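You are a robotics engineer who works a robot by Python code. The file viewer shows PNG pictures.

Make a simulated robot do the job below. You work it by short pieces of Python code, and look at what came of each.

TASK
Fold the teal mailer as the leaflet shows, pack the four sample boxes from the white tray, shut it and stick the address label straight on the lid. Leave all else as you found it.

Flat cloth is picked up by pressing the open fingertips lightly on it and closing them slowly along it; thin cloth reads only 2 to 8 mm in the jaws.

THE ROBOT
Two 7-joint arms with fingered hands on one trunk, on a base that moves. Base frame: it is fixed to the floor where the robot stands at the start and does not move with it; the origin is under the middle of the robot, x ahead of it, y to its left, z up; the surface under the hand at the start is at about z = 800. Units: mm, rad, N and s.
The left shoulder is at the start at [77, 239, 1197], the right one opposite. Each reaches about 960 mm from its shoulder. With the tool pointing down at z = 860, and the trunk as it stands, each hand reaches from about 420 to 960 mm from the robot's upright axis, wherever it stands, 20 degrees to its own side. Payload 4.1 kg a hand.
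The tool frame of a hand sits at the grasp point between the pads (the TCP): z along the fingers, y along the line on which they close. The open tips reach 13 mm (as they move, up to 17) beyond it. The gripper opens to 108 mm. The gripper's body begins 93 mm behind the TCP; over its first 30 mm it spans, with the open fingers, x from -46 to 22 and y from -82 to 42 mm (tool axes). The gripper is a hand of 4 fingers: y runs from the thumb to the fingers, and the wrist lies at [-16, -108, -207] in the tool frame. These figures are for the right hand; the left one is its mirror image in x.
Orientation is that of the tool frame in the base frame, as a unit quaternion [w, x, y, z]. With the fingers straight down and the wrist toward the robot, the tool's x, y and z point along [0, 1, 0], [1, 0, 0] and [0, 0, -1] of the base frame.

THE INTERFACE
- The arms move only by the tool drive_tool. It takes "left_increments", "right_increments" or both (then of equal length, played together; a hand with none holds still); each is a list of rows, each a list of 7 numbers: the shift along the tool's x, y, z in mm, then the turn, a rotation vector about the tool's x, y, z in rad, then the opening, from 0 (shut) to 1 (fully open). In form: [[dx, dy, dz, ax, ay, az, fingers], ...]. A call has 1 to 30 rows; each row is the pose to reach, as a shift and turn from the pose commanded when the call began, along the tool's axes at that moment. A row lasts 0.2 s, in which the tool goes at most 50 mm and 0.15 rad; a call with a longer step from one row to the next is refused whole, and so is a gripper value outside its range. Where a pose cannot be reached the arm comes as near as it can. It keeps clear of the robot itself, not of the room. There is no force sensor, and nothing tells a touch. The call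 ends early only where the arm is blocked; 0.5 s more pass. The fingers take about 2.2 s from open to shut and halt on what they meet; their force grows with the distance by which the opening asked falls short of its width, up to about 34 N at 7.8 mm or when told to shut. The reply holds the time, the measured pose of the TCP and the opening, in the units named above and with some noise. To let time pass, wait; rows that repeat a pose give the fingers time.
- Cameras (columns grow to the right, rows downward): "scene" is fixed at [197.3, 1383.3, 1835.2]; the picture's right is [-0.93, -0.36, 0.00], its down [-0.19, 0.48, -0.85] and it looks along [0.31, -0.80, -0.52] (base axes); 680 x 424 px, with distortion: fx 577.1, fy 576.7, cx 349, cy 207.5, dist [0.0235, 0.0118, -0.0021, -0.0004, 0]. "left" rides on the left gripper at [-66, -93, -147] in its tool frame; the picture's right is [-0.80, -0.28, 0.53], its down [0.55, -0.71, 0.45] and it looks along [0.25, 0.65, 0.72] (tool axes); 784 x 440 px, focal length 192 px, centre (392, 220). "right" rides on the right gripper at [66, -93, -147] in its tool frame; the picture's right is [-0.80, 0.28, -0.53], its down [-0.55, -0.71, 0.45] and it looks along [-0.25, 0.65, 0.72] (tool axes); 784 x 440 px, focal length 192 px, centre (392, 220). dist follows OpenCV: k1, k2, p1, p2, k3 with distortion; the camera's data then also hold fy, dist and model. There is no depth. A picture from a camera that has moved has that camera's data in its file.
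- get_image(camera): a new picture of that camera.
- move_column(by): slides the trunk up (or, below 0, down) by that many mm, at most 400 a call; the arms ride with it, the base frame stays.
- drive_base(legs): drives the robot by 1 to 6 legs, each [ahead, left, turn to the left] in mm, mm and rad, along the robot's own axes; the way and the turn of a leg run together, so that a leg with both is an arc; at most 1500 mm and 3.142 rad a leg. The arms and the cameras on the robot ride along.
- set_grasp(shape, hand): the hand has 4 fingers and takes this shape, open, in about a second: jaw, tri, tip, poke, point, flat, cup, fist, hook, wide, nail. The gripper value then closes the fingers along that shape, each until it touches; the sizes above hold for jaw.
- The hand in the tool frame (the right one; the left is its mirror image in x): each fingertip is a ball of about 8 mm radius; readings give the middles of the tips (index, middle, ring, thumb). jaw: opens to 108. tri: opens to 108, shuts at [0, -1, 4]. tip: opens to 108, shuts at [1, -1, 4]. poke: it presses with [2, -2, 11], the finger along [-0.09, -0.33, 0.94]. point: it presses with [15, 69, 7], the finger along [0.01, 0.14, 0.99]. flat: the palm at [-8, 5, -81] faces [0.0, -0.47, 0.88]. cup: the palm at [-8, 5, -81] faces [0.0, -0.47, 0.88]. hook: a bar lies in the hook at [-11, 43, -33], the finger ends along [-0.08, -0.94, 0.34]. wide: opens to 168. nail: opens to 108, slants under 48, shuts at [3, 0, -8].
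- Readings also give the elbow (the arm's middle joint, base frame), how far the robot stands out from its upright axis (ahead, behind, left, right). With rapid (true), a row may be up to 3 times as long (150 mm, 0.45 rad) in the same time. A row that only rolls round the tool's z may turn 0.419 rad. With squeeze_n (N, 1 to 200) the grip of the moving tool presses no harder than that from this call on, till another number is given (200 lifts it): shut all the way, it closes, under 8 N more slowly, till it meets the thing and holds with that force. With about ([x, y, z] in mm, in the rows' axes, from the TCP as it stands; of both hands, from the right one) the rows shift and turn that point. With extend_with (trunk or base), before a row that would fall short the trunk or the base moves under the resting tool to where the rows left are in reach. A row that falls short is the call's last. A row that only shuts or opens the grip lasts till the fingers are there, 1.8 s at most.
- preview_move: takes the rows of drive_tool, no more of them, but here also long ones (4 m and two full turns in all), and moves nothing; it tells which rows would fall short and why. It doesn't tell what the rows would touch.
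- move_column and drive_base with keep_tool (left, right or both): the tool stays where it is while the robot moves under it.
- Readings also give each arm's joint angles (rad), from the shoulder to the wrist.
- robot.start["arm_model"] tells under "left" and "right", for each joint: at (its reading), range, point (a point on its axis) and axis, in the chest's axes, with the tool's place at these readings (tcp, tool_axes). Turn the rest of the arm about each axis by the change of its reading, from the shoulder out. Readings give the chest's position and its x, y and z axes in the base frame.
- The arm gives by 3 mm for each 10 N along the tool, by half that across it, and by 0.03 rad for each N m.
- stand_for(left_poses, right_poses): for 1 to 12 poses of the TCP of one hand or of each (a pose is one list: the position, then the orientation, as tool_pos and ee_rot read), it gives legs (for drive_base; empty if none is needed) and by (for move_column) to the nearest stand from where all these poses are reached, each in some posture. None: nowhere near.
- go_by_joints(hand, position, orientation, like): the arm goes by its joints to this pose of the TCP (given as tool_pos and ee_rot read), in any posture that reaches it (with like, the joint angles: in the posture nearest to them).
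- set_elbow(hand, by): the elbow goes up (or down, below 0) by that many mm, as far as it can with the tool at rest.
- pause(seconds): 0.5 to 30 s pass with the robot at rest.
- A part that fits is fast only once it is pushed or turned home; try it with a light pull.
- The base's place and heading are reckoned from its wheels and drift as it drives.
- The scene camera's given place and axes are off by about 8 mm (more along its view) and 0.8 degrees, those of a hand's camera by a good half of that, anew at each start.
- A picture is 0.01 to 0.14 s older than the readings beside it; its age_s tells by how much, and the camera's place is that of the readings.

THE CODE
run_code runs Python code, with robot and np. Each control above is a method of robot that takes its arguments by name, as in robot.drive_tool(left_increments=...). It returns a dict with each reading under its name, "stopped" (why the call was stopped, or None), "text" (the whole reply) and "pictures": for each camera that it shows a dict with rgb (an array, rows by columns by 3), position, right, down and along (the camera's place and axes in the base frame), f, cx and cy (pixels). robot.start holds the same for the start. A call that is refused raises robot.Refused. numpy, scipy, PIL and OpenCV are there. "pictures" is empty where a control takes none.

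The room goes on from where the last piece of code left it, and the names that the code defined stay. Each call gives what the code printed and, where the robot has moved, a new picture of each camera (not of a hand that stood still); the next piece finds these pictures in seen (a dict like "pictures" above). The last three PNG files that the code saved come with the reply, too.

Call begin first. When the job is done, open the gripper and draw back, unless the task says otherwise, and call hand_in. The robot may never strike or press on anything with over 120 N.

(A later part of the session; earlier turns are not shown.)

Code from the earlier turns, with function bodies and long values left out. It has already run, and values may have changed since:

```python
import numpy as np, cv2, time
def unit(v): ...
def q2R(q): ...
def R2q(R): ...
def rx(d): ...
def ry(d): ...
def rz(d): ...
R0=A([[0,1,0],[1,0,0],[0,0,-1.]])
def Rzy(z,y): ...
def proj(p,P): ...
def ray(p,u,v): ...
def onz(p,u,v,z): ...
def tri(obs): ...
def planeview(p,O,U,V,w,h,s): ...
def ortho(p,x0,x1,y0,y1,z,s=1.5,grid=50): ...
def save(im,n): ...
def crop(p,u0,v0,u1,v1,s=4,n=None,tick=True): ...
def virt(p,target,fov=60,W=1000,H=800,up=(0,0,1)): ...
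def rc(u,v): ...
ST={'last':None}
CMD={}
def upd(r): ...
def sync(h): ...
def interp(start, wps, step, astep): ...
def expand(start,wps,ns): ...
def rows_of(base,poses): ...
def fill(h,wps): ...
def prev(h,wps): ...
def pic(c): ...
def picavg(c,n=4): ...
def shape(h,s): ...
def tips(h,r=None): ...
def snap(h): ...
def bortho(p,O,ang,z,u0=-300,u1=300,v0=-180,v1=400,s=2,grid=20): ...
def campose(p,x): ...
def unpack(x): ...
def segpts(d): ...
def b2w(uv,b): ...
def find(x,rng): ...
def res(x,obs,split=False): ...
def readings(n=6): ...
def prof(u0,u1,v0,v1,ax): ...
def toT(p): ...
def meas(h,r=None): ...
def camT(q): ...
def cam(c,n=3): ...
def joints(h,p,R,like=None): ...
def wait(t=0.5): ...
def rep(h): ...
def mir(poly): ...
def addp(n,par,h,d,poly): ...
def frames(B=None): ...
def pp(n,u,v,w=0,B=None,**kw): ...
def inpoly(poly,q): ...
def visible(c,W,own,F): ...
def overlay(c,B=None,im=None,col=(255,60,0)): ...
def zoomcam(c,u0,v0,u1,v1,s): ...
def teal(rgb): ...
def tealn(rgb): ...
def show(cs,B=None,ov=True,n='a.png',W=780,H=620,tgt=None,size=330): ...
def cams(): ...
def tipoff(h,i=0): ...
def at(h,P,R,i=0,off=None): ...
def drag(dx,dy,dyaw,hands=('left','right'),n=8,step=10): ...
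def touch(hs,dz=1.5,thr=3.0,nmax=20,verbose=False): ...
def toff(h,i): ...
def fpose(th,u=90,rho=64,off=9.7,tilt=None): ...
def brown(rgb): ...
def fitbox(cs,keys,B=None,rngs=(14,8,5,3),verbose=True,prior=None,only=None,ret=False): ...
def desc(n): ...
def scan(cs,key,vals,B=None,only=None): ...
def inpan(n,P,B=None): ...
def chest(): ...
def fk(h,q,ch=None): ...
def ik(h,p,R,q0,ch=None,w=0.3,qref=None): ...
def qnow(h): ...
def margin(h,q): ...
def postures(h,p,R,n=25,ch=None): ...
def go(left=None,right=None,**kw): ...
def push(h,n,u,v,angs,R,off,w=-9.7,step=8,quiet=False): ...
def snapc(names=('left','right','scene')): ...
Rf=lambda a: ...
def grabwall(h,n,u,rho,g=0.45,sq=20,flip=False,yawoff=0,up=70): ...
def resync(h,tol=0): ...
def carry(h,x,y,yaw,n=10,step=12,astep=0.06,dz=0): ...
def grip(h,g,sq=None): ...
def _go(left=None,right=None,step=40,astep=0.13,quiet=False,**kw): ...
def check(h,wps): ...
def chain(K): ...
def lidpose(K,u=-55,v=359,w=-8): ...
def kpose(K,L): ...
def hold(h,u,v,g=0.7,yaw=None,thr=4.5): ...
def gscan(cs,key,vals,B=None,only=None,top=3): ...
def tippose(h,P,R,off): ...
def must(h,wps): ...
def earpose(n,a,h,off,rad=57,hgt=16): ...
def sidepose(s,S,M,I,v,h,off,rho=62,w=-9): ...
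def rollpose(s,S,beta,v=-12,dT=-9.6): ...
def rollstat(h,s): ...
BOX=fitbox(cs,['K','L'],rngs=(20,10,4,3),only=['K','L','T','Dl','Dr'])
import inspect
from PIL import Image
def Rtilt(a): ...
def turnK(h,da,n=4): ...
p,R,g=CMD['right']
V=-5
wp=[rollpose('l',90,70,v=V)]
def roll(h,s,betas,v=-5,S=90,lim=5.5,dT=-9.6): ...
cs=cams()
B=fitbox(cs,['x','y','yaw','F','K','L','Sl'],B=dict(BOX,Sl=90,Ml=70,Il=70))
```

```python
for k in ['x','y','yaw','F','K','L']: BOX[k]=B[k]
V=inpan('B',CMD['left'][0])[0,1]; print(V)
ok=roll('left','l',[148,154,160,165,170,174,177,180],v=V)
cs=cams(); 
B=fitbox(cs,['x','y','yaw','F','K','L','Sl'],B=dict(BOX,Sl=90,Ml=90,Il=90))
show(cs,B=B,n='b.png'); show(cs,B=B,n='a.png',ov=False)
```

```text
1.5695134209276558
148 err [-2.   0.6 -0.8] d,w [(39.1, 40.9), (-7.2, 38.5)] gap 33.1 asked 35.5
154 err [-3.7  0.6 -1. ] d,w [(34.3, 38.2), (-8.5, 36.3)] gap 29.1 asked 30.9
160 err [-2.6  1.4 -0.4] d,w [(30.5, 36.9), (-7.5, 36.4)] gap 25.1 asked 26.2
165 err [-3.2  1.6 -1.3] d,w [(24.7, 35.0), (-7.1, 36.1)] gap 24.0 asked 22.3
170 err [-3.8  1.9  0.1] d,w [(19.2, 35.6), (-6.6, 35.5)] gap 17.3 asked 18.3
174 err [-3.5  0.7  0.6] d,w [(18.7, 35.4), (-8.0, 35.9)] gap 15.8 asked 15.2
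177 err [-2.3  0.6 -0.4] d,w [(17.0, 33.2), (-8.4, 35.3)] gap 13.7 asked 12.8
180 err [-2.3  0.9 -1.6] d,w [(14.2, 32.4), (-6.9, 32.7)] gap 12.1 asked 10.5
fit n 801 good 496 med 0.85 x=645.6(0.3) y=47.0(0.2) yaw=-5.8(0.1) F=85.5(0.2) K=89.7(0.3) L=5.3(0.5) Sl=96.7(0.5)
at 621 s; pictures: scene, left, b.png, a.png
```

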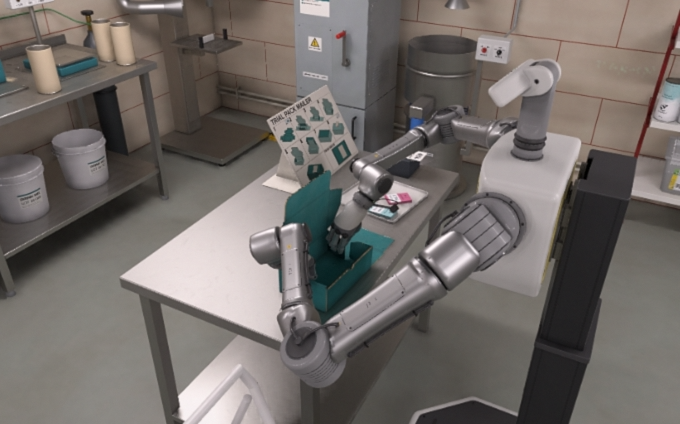

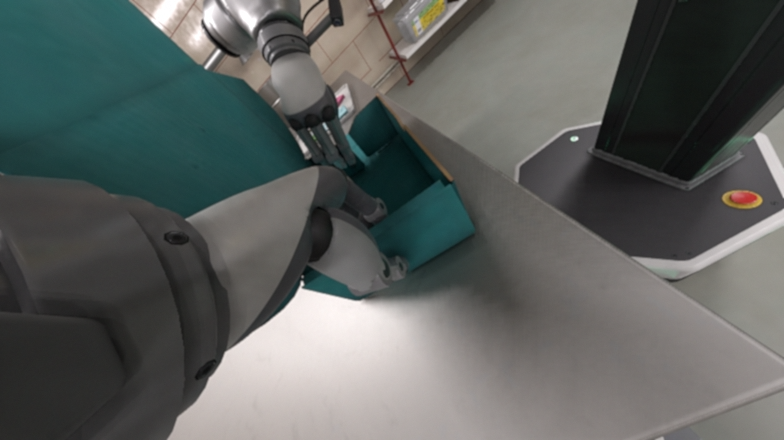

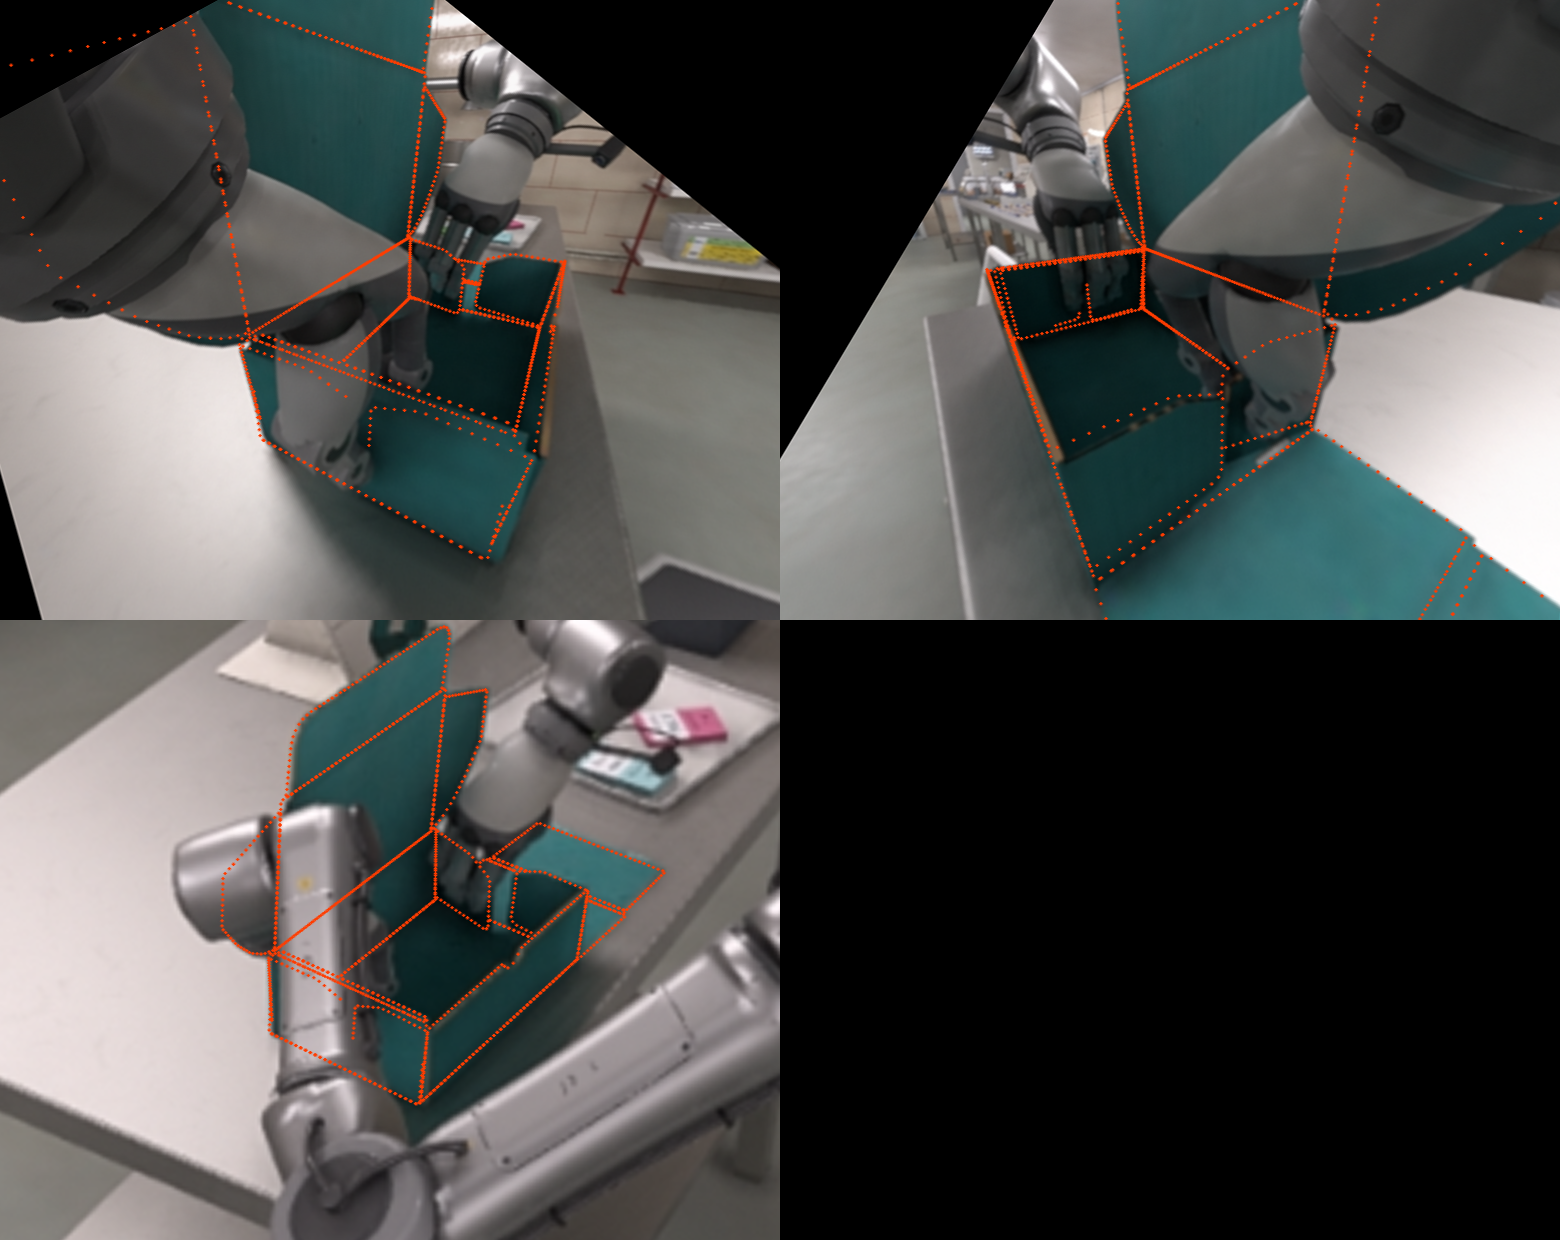

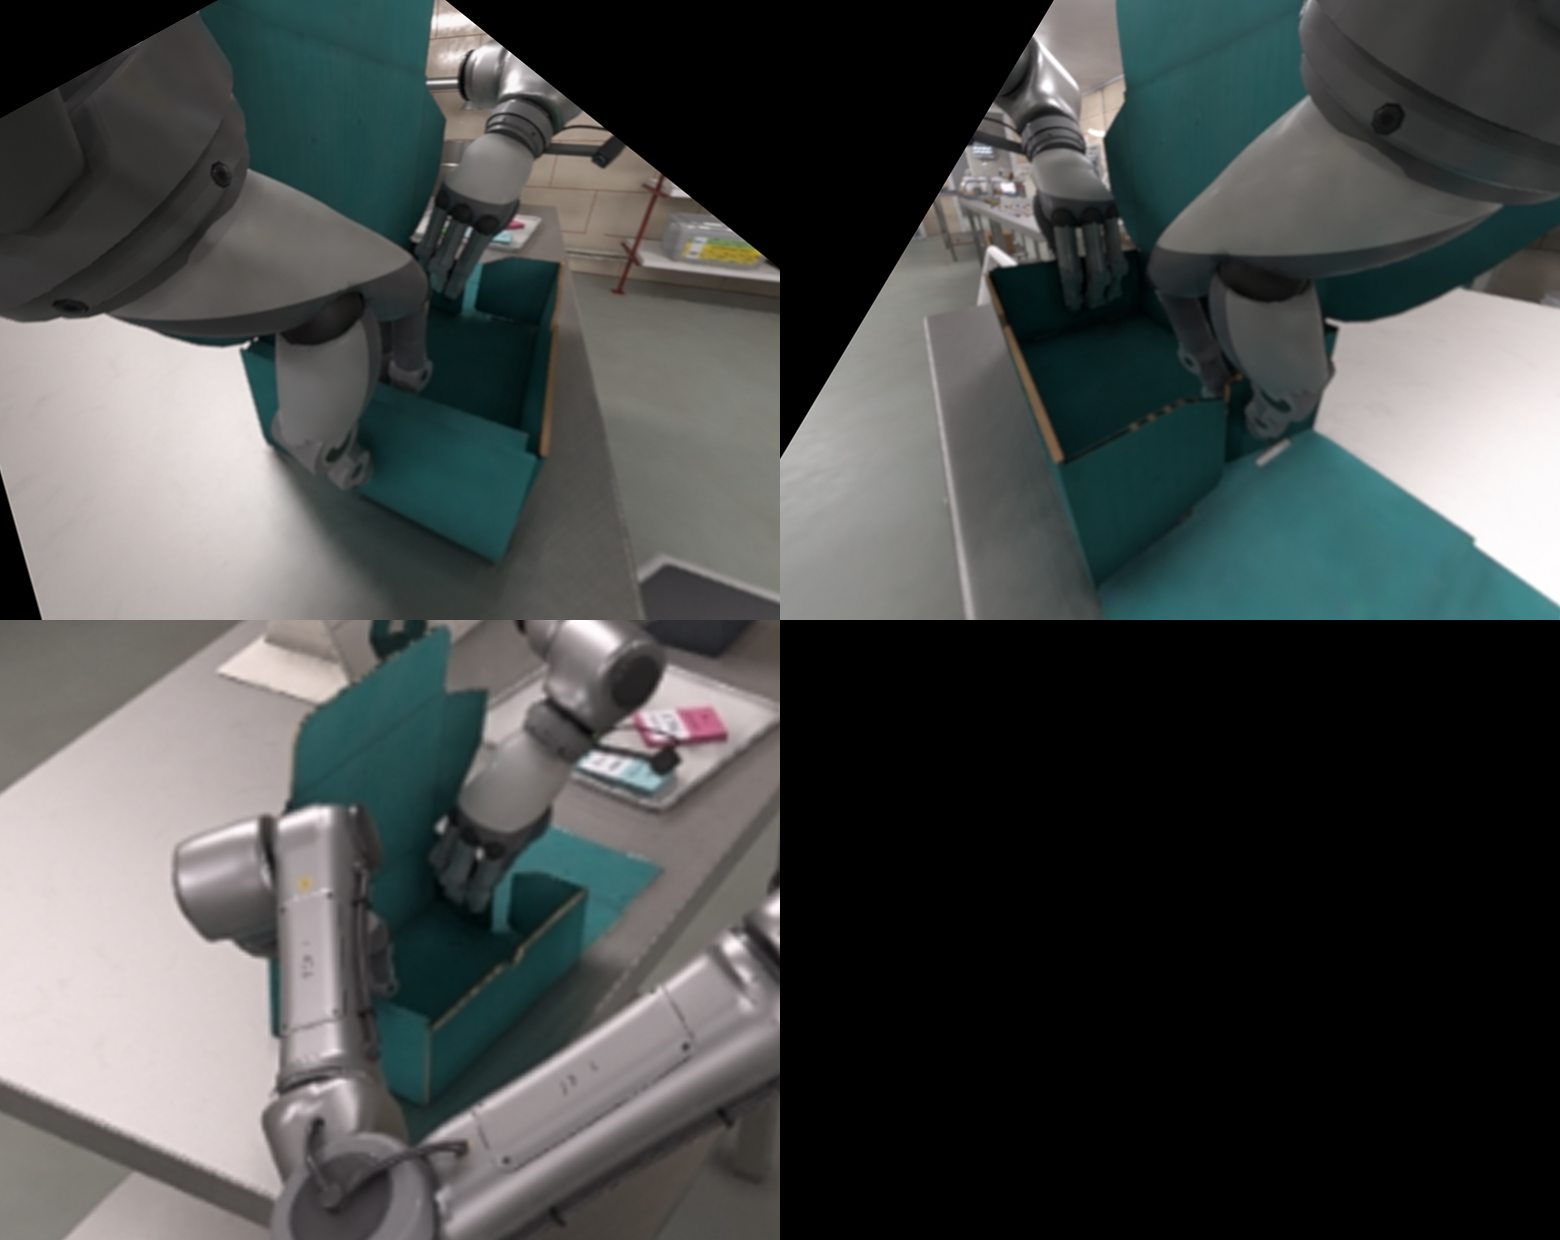

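```python
grip('left',0.0,25)
rollstat('left','l'); print(meas('left')[0]-CMD['left'][0])
wait(0.5)
c1=cam('right')
grip('left',0.55)
wait(1.0)
c2=cam('right')
tg=pp('B',-110,0,35)
a=virt(c1,tg,fov=42,W=780,H=620); b=virt(c2,tg,fov=42,W=780,H=620)
print(type(a))
def im(x): return x['rgb'] if isinstance(x,dict) else x
def gam(x,g=0.55): return (255*(im(x)/255.)**g).astype(np.uint8)
Image.fromarray(np.hstack([gam(a),gam(b)])).save('a.png')
```

```text
left gap 8.7 [[-10.0, 11.1, 4.8], [9.6, 11.0, 3.3], [27.6, 11.8, -0.6], [-1.7, -8.0, 1.6]]
d,w of tips [(np.float64(13.3), np.float64(30.8)), (np.float64(13.1), np.float64(32.3)), (np.float64(13.7), np.float64(36.2)), (np.float64(-5.9), np.float64(33.8))] gap 8.7 asked 0.0
[-2.25  1.06 -1.65]
left gap 59.6 [[-8.7, 38.3, 4.4], [8.2, 38.2, 4.2], [28.1, 38.3, -0.1], [4.6, -36.3, 2.7]]
<class 'dict'>
at 626 s; pictures: scene, left, a.png
```

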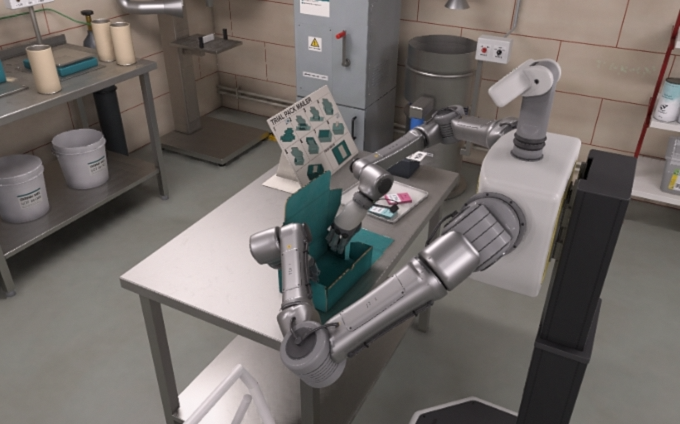

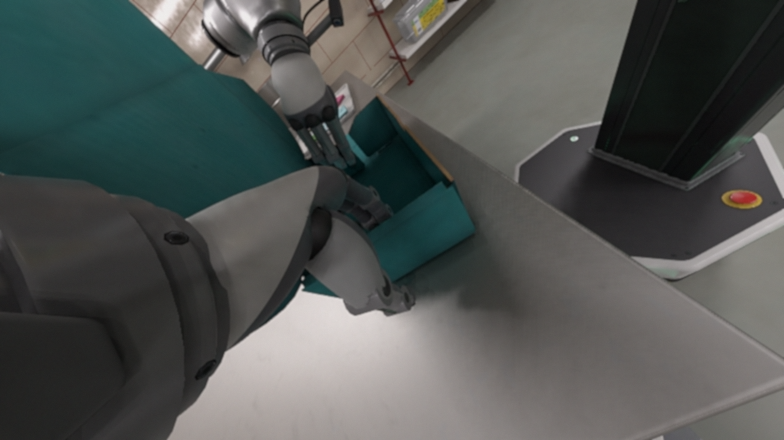

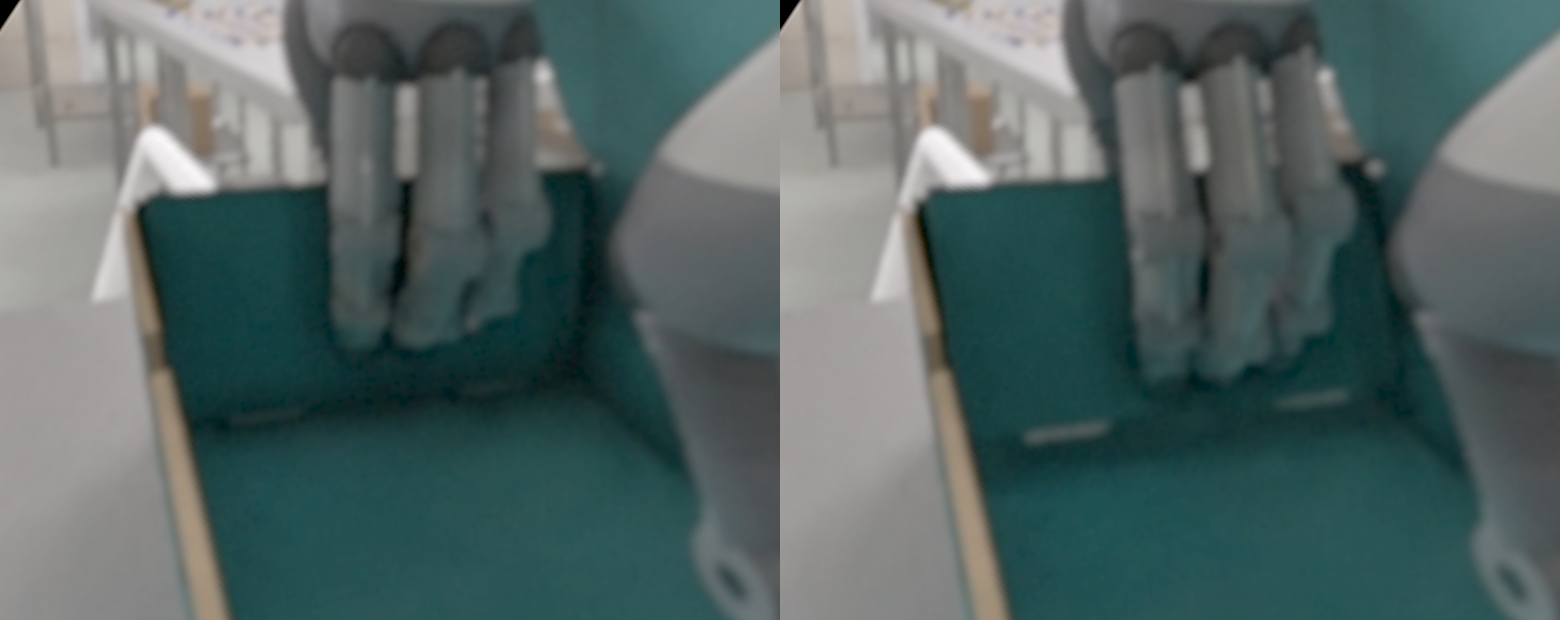

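```python
cs=cams()
B=dict(BOX,Sl=90,Ml=80,Il=80)
B=fitbox(cs,['x','y','yaw','F','K','L','Sl','Ml','Il'],B=B,only=['B','F','K','L','T','Dl','Dr','Sl','Ml','Il','Sr','Ir'])
show(cs,B=B,n='b.png')
cr=cs[1]; cl=cs[0]
a=virt(cr,pp('B',115,42,0,B=B),fov=30,W=520,H=420); b=virt(cl,pp('B',-118,-70,75,B=B),fov=30,W=520,H=420); c=virt(c1,pp('B',-114,-42,3,B=B),fov=14,W=520,H=420)
Image.fromarray(np.hstack([gam(a,.7),gam(b,.7),gam(c,.5)])).save('a.png')
```

```text
fit n 726 good 504 med 0.7 x=644.3(0.2) y=48.0(0.3) yaw=-5.5(0.1) F=86.4(0.2) K=89.6(0.3) L=5.2(0.5) Sl=93.0(0.7) Ml=86.6(4.6) Il=39.9(35.2)
at 626 s; pictures: b.png, a.png
```

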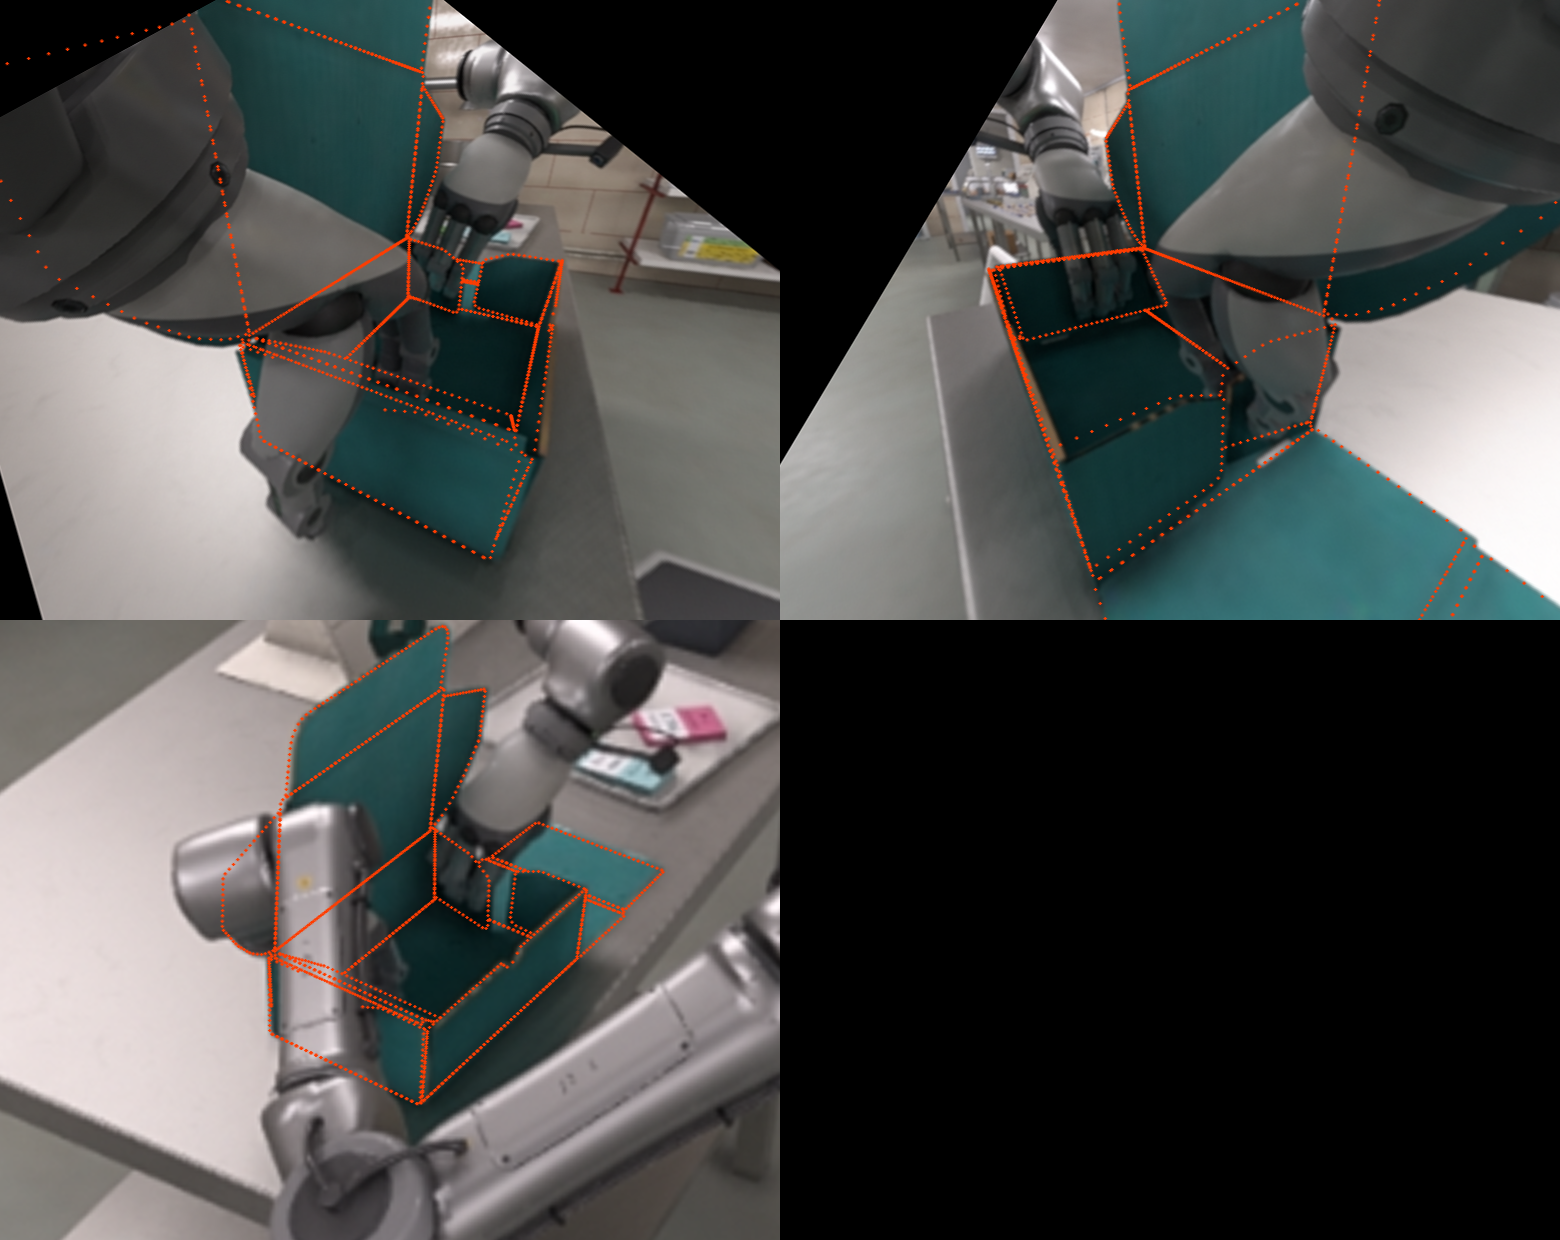

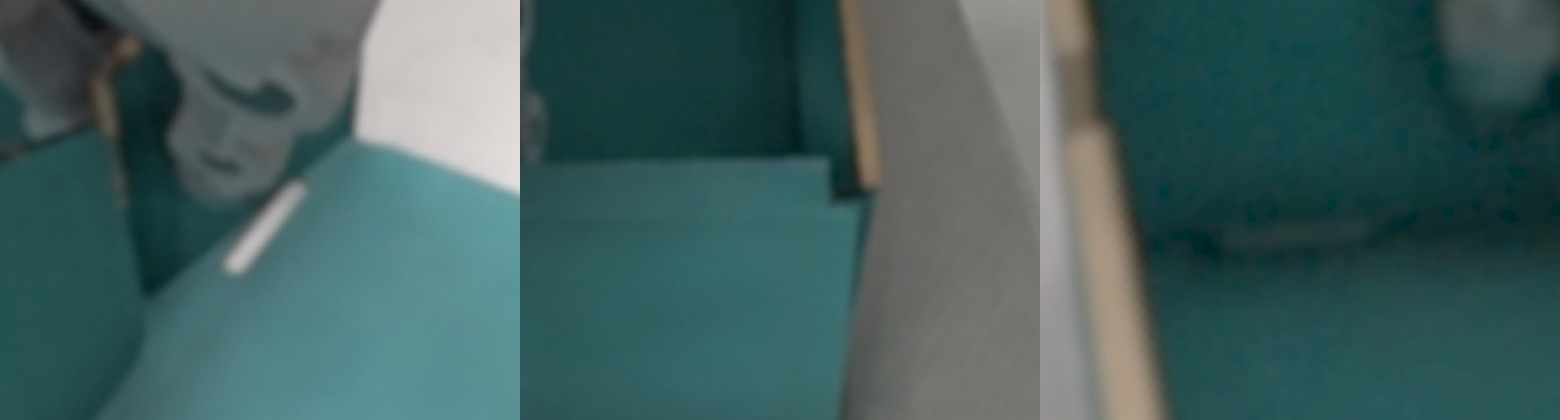

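```python
B2=fitbox([cs[1],cs[2]],['x','y','yaw','F','K','L'],B=dict(BOX,Sl=90,Ml=80,Il=80),only=['B','F','K','L','T','Dl','Dr','Sr','Ir'])
def ray2box(c,px,w,B):
    return inpan('B',onz(c,px,B['z']+w),B)[0].round(1)
for px in [(299,187),(232,268)]:
    print('slot',ray2box(a,px,1.4,B2))
print('corner',ray2box(a,(356,141),1.4,B2))
# tabs in pinched picture
a1=virt(c1,tg,fov=42,W=780,H=620)
for px in [(230,421),(300,414),(460,392),(512,386)]:
    print('tab',[ray2box(a1,px,w,B2) for w in (1.4,3,5)])
R_,t_=frames(B2)['B']
def boxortho(c,u0,u1,v0,v1,w,B,s=6):
    R_,t_=frames(B)['B']
    U,Vv=np.meshgrid(np.arange(u0,u1,1/s),np.arange(v1,v0,-1/s))
    P=np.stack([U.ravel(),Vv.ravel(),np.full(U.size,w)],1)@R_.T+t_
    q=proj(c,P).astype(np.float32)
    o=cv2.remap(c['rgb'],q[:,0].reshape(U.shape),q[:,1].reshape(U.shape),cv2.INTER_CUBIC); o=gam(o,.7).copy()
    for u in range(int(np.ceil(u0/10)*10),int(u1),10): cv2.line(o,(int((u-u0)*s),0),(int((u-u0)*s),12),(255,0,0),1); cv2.putText(o,str(u),(int((u-u0)*s)-12,26),0,.4,(255,0,0))
    for v in range(int(np.ceil(v0/10)*10),int(v1),10): cv2.line(o,(0,int((v1-v)*s)),(12,int((v1-v)*s)),(255,0,0),1); cv2.putText(o,str(v),(14,int((v1-v)*s)+4),0,.4,(255,0,0))
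    return o
Image.fromarray(np.hstack([boxortho(cs[1],80,170,-85,90,1.4,B2,5),boxortho(c1,-150,-70,-85,90,1.4,B2,5)])).save('a.png')
```

```text
fit n 460 good 342 med 0.53 x=642.6(0.2) y=43.7(0.3) yaw=-5.0(0.1) F=87.5(0.2) K=88.6(0.5) L=6.0(0.7)
Traceback (most recent call last):
  File "code78", line 5, in <module>
    print('slot',ray2box(a,px,1.4,B2))
                 ~~~~~~~^^^^^^^^^^^^^
  File "code78", line 3, in ray2box
    return inpan('B',onz(c,px,B['z']+w),B)[0].round(1)
                     ~~~^^^^^^^^^^^^^^^
TypeError: onz() missing 1 required positional argument: 'z'
at 626 s; pictures: none, as the robot has not moved
```

```python
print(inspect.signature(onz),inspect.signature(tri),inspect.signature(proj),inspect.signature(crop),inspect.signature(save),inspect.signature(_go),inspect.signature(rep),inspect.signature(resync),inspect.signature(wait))
def ray2box(c,px,w,B):
    return inpan('B',onz(c,px[0],px[1],B['z']+w),B)[0].round(1)
for px in [(299,187),(232,268)]:
    print('slot',ray2box(a,px,1.4,B2))
print('corner',ray2box(a,(356,141),1.4,B2))
a1=virt(c1,tg,fov=42,W=780,H=620)
for px in [(230,421),(300,414),(460,392),(512,386)]:
    print('tab',[ray2box(a1,px,w,B2) for w in (1.4,3,5)])
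def boxortho(c,u0,u1,v0,v1,w,B,s=6):
    R_,t_=frames(B)['B']
    U,Vv=np.meshgrid(np.arange(u0,u1,1/s),np.arange(v1,v0,-1/s))
    P=np.stack([U.ravel(),Vv.ravel(),np.full(U.size,w)],1)@R_.T+t_
    q=proj(c,P).astype(np.float32)
    o=cv2.remap(c['rgb'],q[:,0].reshape(U.shape),q[:,1].reshape(U.shape),cv2.INTER_CUBIC); o=gam(o,.7).copy()
    for u in range(int(np.ceil(u0/10)*10),int(u1),10): cv2.line(o,(int((u-u0)*s),0),(int((u-u0)*s),12),(255,0,0),1); cv2.putText(o,str(u),(int((u-u0)*s)-12,26),0,.4,(255,0,0))
    for v in range(int(np.ceil(v0/10)*10),int(v1),10): cv2.line(o,(0,int((v1-v)*s)),(12,int((v1-v)*s)),(255,0,0),1); cv2.putText(o,str(v),(14,int((v1-v)*s)+4),0,.4,(255,0,0))
    return o
Image.fromarray(np.hstack([boxortho(cs[1],80,170,-85,90,1.4,B2,5),boxortho(c1,-150,-70,-85,90,1.4,B2,5)])).save('a.png')
```

```text
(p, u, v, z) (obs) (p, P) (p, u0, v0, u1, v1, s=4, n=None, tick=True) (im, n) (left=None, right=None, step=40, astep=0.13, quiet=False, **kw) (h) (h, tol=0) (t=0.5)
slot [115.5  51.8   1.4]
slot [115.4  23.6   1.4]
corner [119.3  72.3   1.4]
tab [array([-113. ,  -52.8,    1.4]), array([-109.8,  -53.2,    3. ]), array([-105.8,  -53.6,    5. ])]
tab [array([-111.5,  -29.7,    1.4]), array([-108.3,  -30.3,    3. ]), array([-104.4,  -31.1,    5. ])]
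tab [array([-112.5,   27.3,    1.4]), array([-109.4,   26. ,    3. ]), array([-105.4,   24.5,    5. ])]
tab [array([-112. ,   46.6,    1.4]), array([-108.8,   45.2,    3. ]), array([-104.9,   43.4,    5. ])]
at 626 s; pictures: a.png
```

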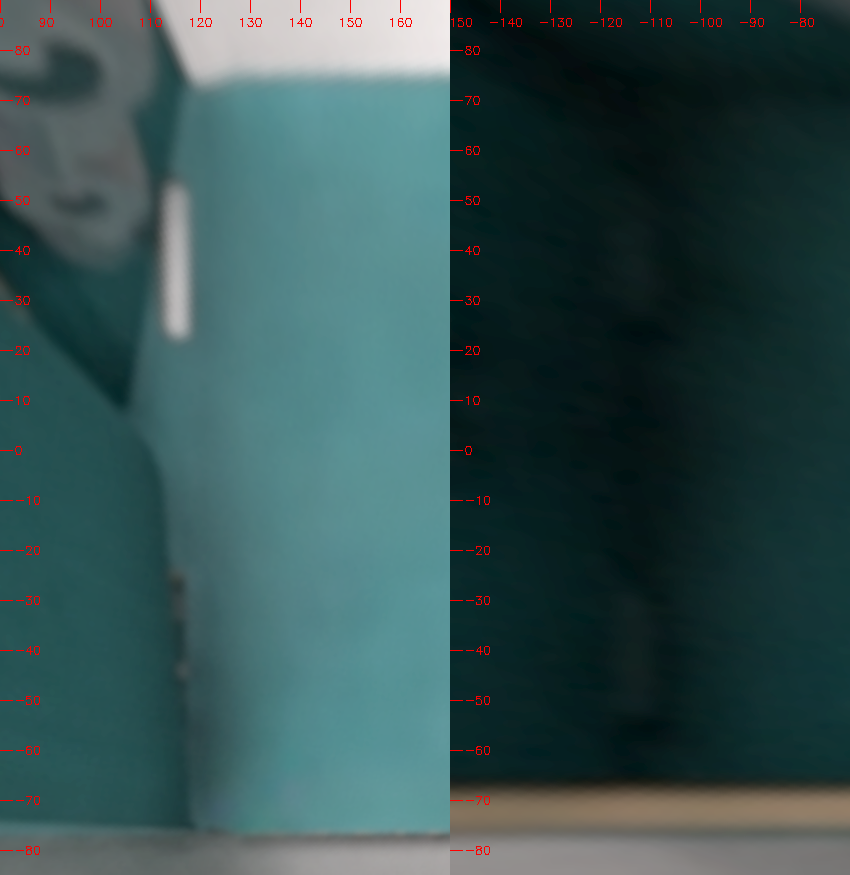

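```python
p,R,g=CMD['left']
go(left=[(p,R,0.25)],quiet=True); wait(0.5)
go(left=[(p-[0,0,12],R,0.25)],step=4); wait(0.5)
grip('left',0.0,34)
rollstat('left','l'); print(meas('left')[0]-CMD['left'][0])
ca=[cam('left'),cam('right')]
for i in range(4):
    go(left=[(CMD['left'][0]-[0,0,2],R)],quiet=True); print((meas('left')[0]-CMD['left'][0]).round(1),ST['last']['left_finger_gap'],inpan('B',tips('left'))[:,2].round(1))
cb=[cam('left'),cam('right')]
def pair(cc): return np.hstack([gam(virt(cc[0],pp('B',-118,-65,70),fov=40,W=700,H=450),.7),gam(virt(cc[1],tg,fov=42,W=700,H=450),.5)])
Image.fromarray(np.vstack([pair(ca),pair(cb)])).save('a.png')
```

```text
left at [653.6 161.8 825.9] err [-2.4 -0.1 -1. ] rot err [0.2 0.1 0.3] gap 26.1 elbow [ 418.  497. 1011.] q [ 0.63  0.79 -0.73  1.94  1.44 -1.26 -0.7 ]
left gap 12.8 [[-8.4, 15.0, 2.4], [8.5, 15.4, 4.0], [27.3, 15.0, -0.3], [-2.0, -4.0, 1.1]]
d,w of tips [(np.float64(16.0), np.float64(23.1)), (np.float64(16.4), np.float64(21.5)), (np.float64(16.0), np.float64(25.7)), (np.float64(-3.0), np.float64(24.3))] gap 12.8 asked 0.0
[-2.87  2.2   0.25]
[-3.1  0.7 -1.1] 13.0 [19.8 19.1 22.3 20.5]
[-3.3  0.4  0.3] 13.3 [18.7 19.2 23.1 19.9]
[-3.2  0.6  2.2] 13.4 [18.6 19.1 23.  19.8]
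[-3.3  0.5  3.9] 13.6 [18.4 18.8 22.8 19.4]
at 637 s; pictures: scene, left, a.png
```

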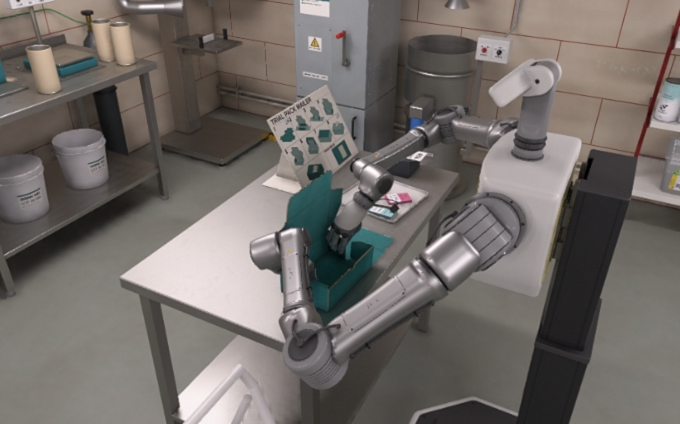

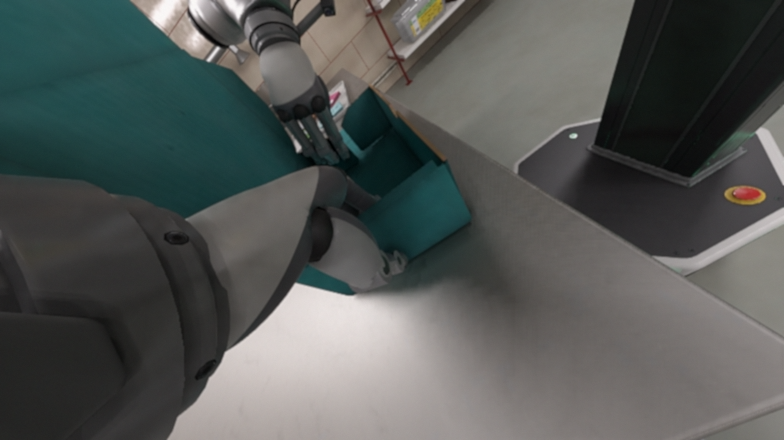

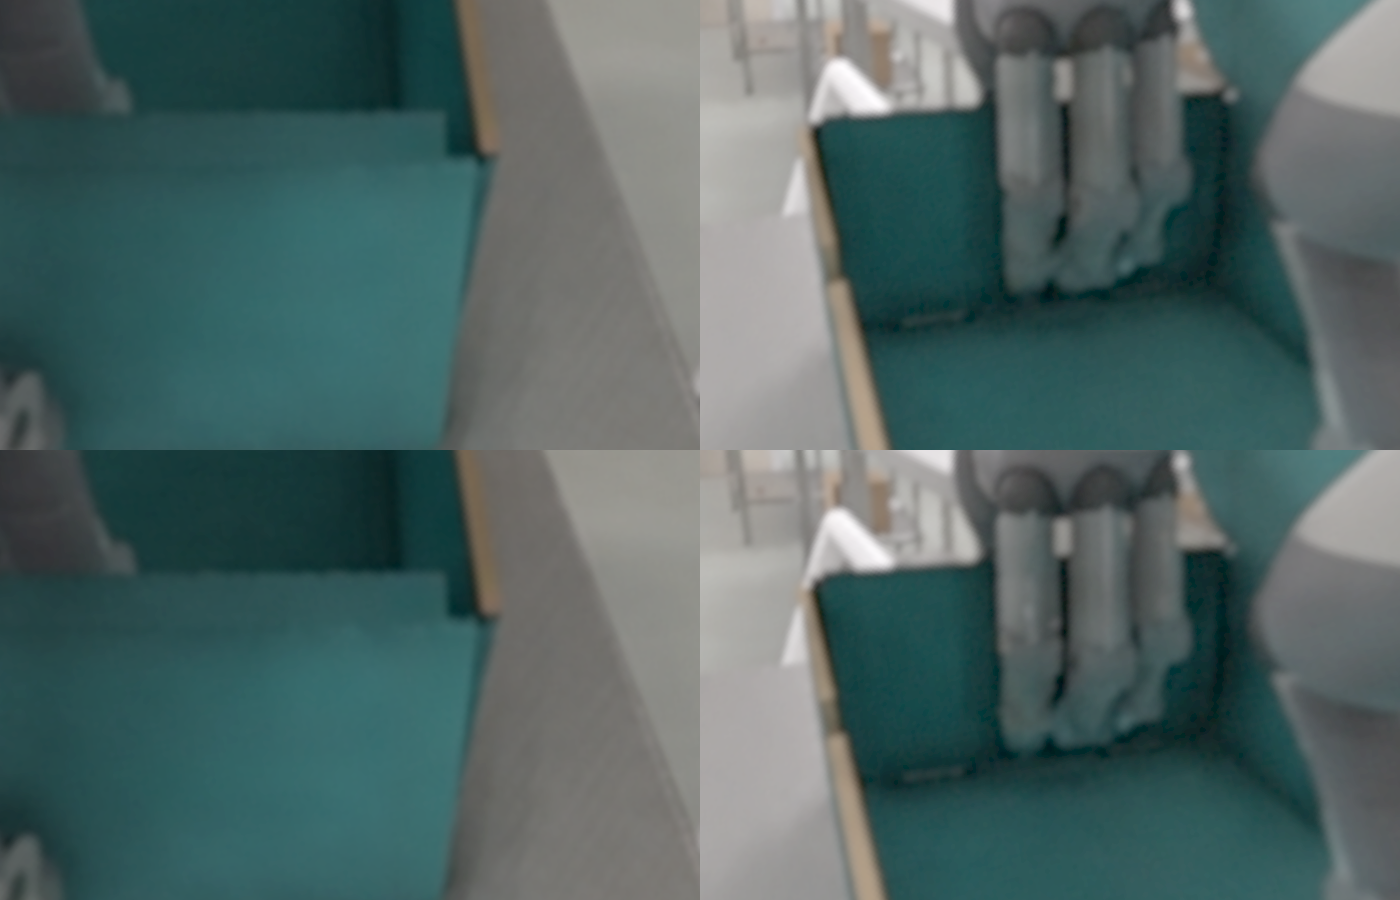

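```python
go(left=[(CMD['left'][0]+[0,0,3],R)],quiet=True)
grip('left',0.35)
wait(0.5)
cc=[cam('left'),cam('right')]
Image.fromarray(np.vstack([pair(cb),pair(cc)])).save('a.png')
```

```text
left gap 39.9 [[-8.8, 27.8, 5.0], [9.8, 27.0, 4.0], [27.8, 27.5, 0.3], [2.0, -27.4, 3.3]]
at 641 s; pictures: scene, left, a.png
```

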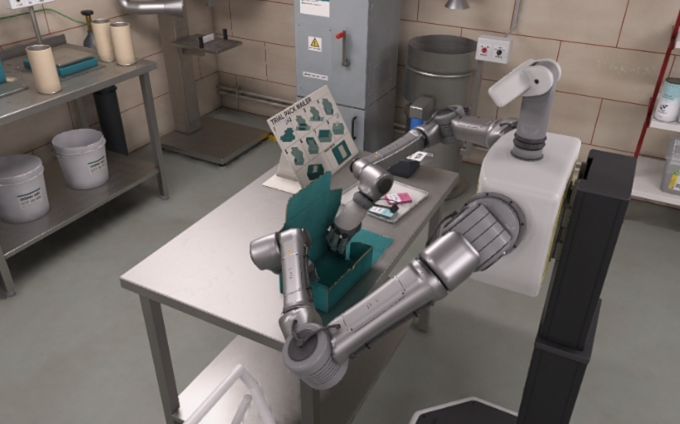

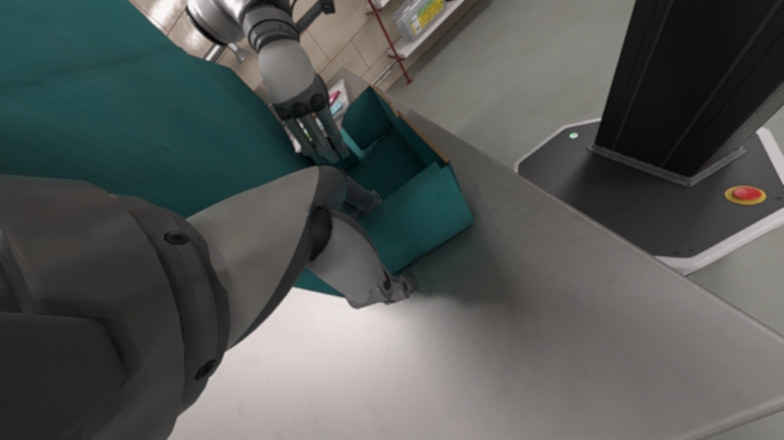

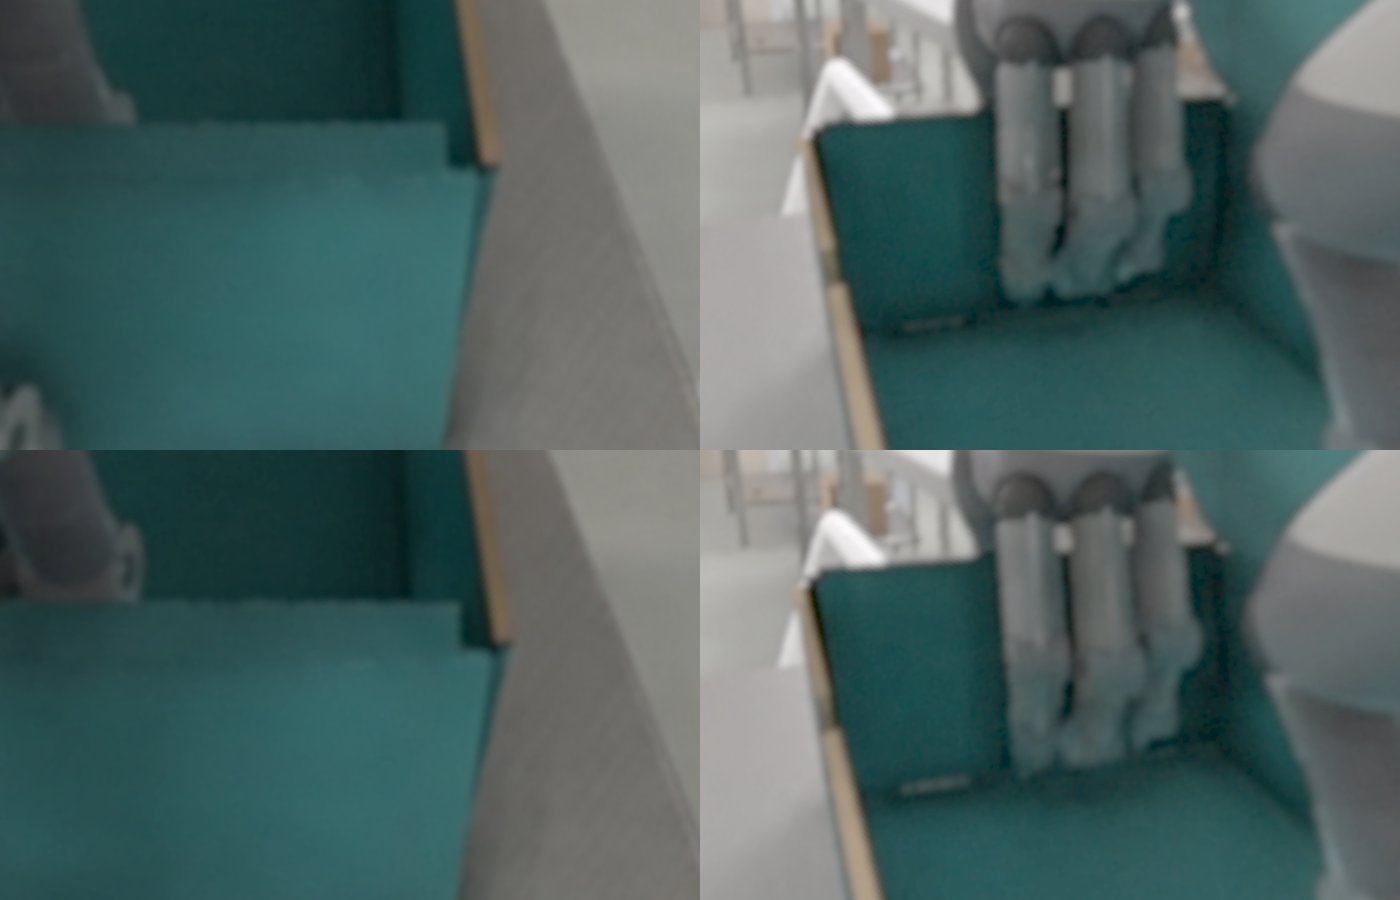

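```python
p,R,g=CMD['left']
go(left=[(p+[0,0,17],R,0.35)],step=5,quiet=True)
grip('left',0.0,34); rollstat('left','l')
grip('right',0.4)
p,R,g=CMD['right']
go(right=[(p-R[:,2]*80,R)],step=20,quiet=True)
# look at the right flap
Rv=rz(BOX['yaw']+85)@ry(-35)@R0
P=pp('B',185,10,45)
wps=[(pp('B',170,0,130),rz(BOX['yaw']+85)@R0),(P,Rv)]
print(check('right',wps))
go(right=wps); wait(0.6)
cr=cam('right',5); print(inpan('B',cr['position']))
Image.fromarray(np.hstack([boxortho(cr,240,310,-85,85,1.4,BOX,5),boxortho(cr,90,230,-85,85,1.4,BOX,5)])).save('a.png')
```

```text
left gap 17.1 [[-9.5, 17.5, 2.9], [9.9, 18.6, 1.5], [26.7, 17.9, -0.9], [-2.3, -0.9, 0.3]]
d,w of tips [(np.float64(18.9), np.float64(34.3)), (np.float64(20.0), np.float64(35.6)), (np.float64(19.3), np.float64(37.9)), (np.float64(0.5), np.float64(36.7))] gap 17.1 asked 0.0
right gap 41.2 [[9.3, 29.0, 5.1], [-10.4, 29.1, 4.0], [-28.0, 30.6, 2.0], [-1.8, -30.5, 3.6]]
every row is in reach
right at [ 639.7 -137.1  846.4] err [ 3.4  2.8 -0.4] rot err [-0.1 -0.2  0.2] gap 41.2 elbow [ 328. -508. 1002.] q [ 0.37  0.96 -0.78  1.6  -0.74  0.79  1.46]
[[334.81 -65.84 115.66]]
at 654 s; pictures: scene, right, left, a.png
```

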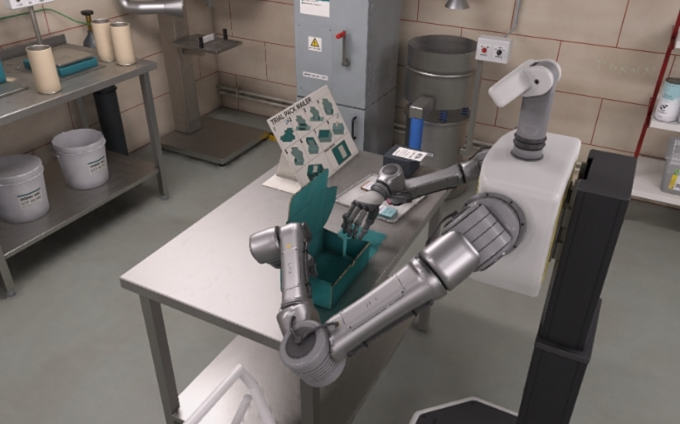

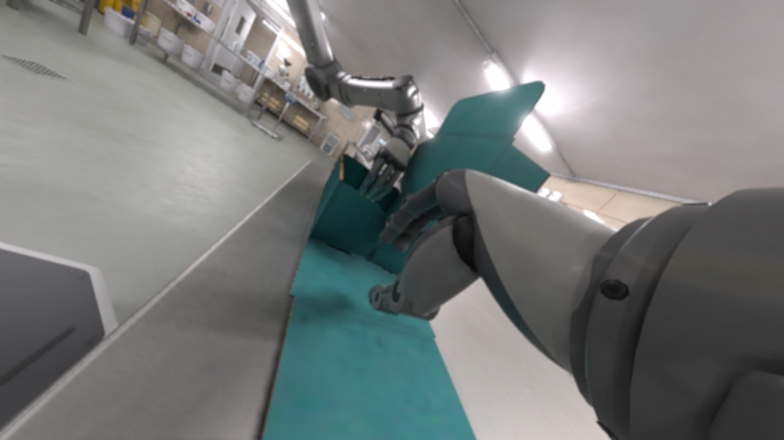

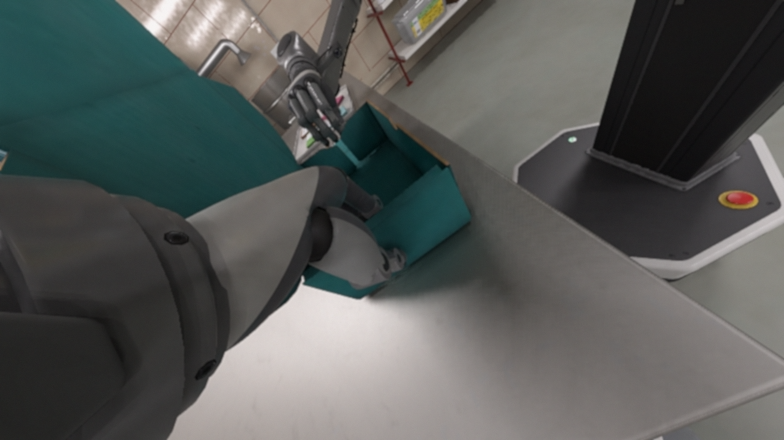

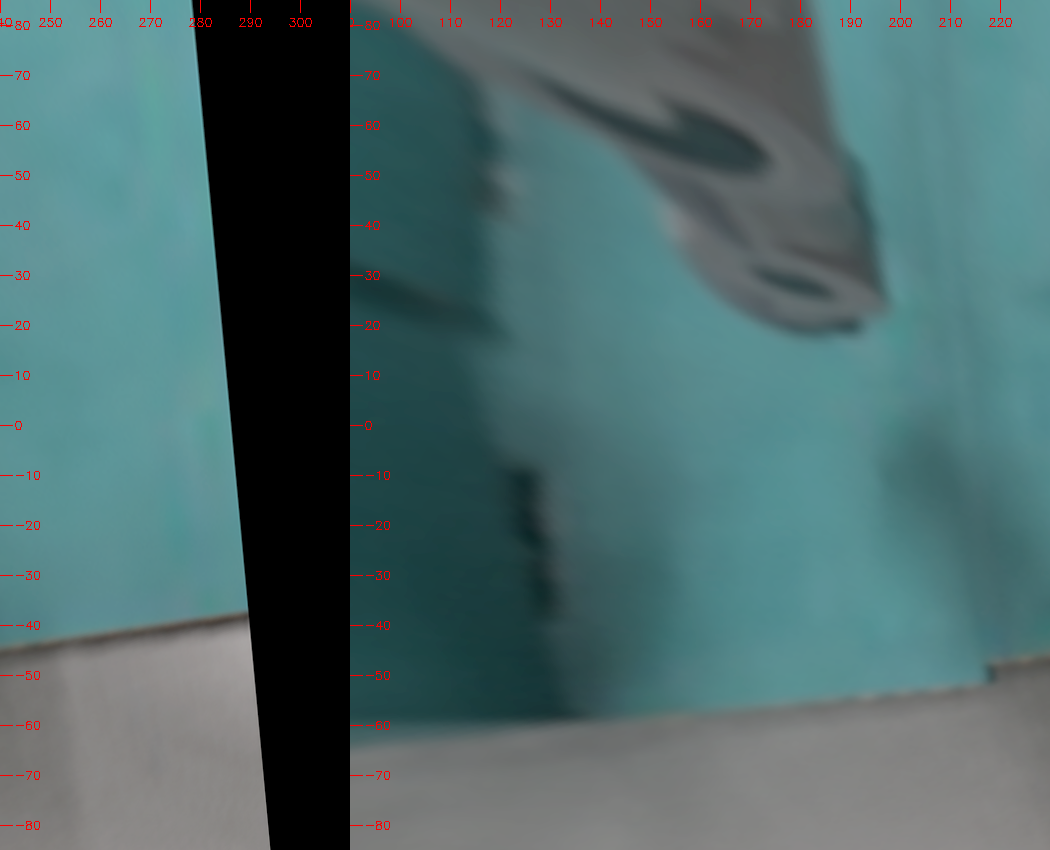

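```python
Rv=rz(BOX['yaw']+85)@ry(-12)@R0
P=pp('B',215,35,25)
go(right=[(P,Rv)]); wait(0.6)
cs=cams(); cr=cam('right',6)
B=dict(BOX,Sl=90,Ml=85,Il=95,yaw=0,x=655,y=40,EKr=97)
B=fitbox(cs,['x','y','yaw','F','K','L'],B=B,rngs=(24,14,8,5,3),only=['B','F','K','L','T','Dl','Dr','Sl','Sr','Ir'])
show(cs,B=B,n='b.png')
Image.fromarray(np.hstack([boxortho(cr,245,305,-85,85,1.4,B,5),gam(virt(cr,pp('B',280,-38,0,B=B),fov=25,W=850,H=850),.8)])).save('a.png')
```

```text
right at [ 658.4 -170.4  825.1] err [-0.   1.6 -1.7] rot err [ 0.1 -0.1  0. ] gap 41.2 elbow [ 392. -519. 1083.] q [ 0.67  1.1  -1.06  1.6  -1.04  0.73  1.85]
fit n 678 good 505 med 0.66 x=648.4(0.2) y=36.6(0.1) yaw=0.7(0.1) F=86.1(0.2) K=90.2(0.3) L=5.3(0.5)
at 655 s; pictures: scene, right, b.png, a.png
```

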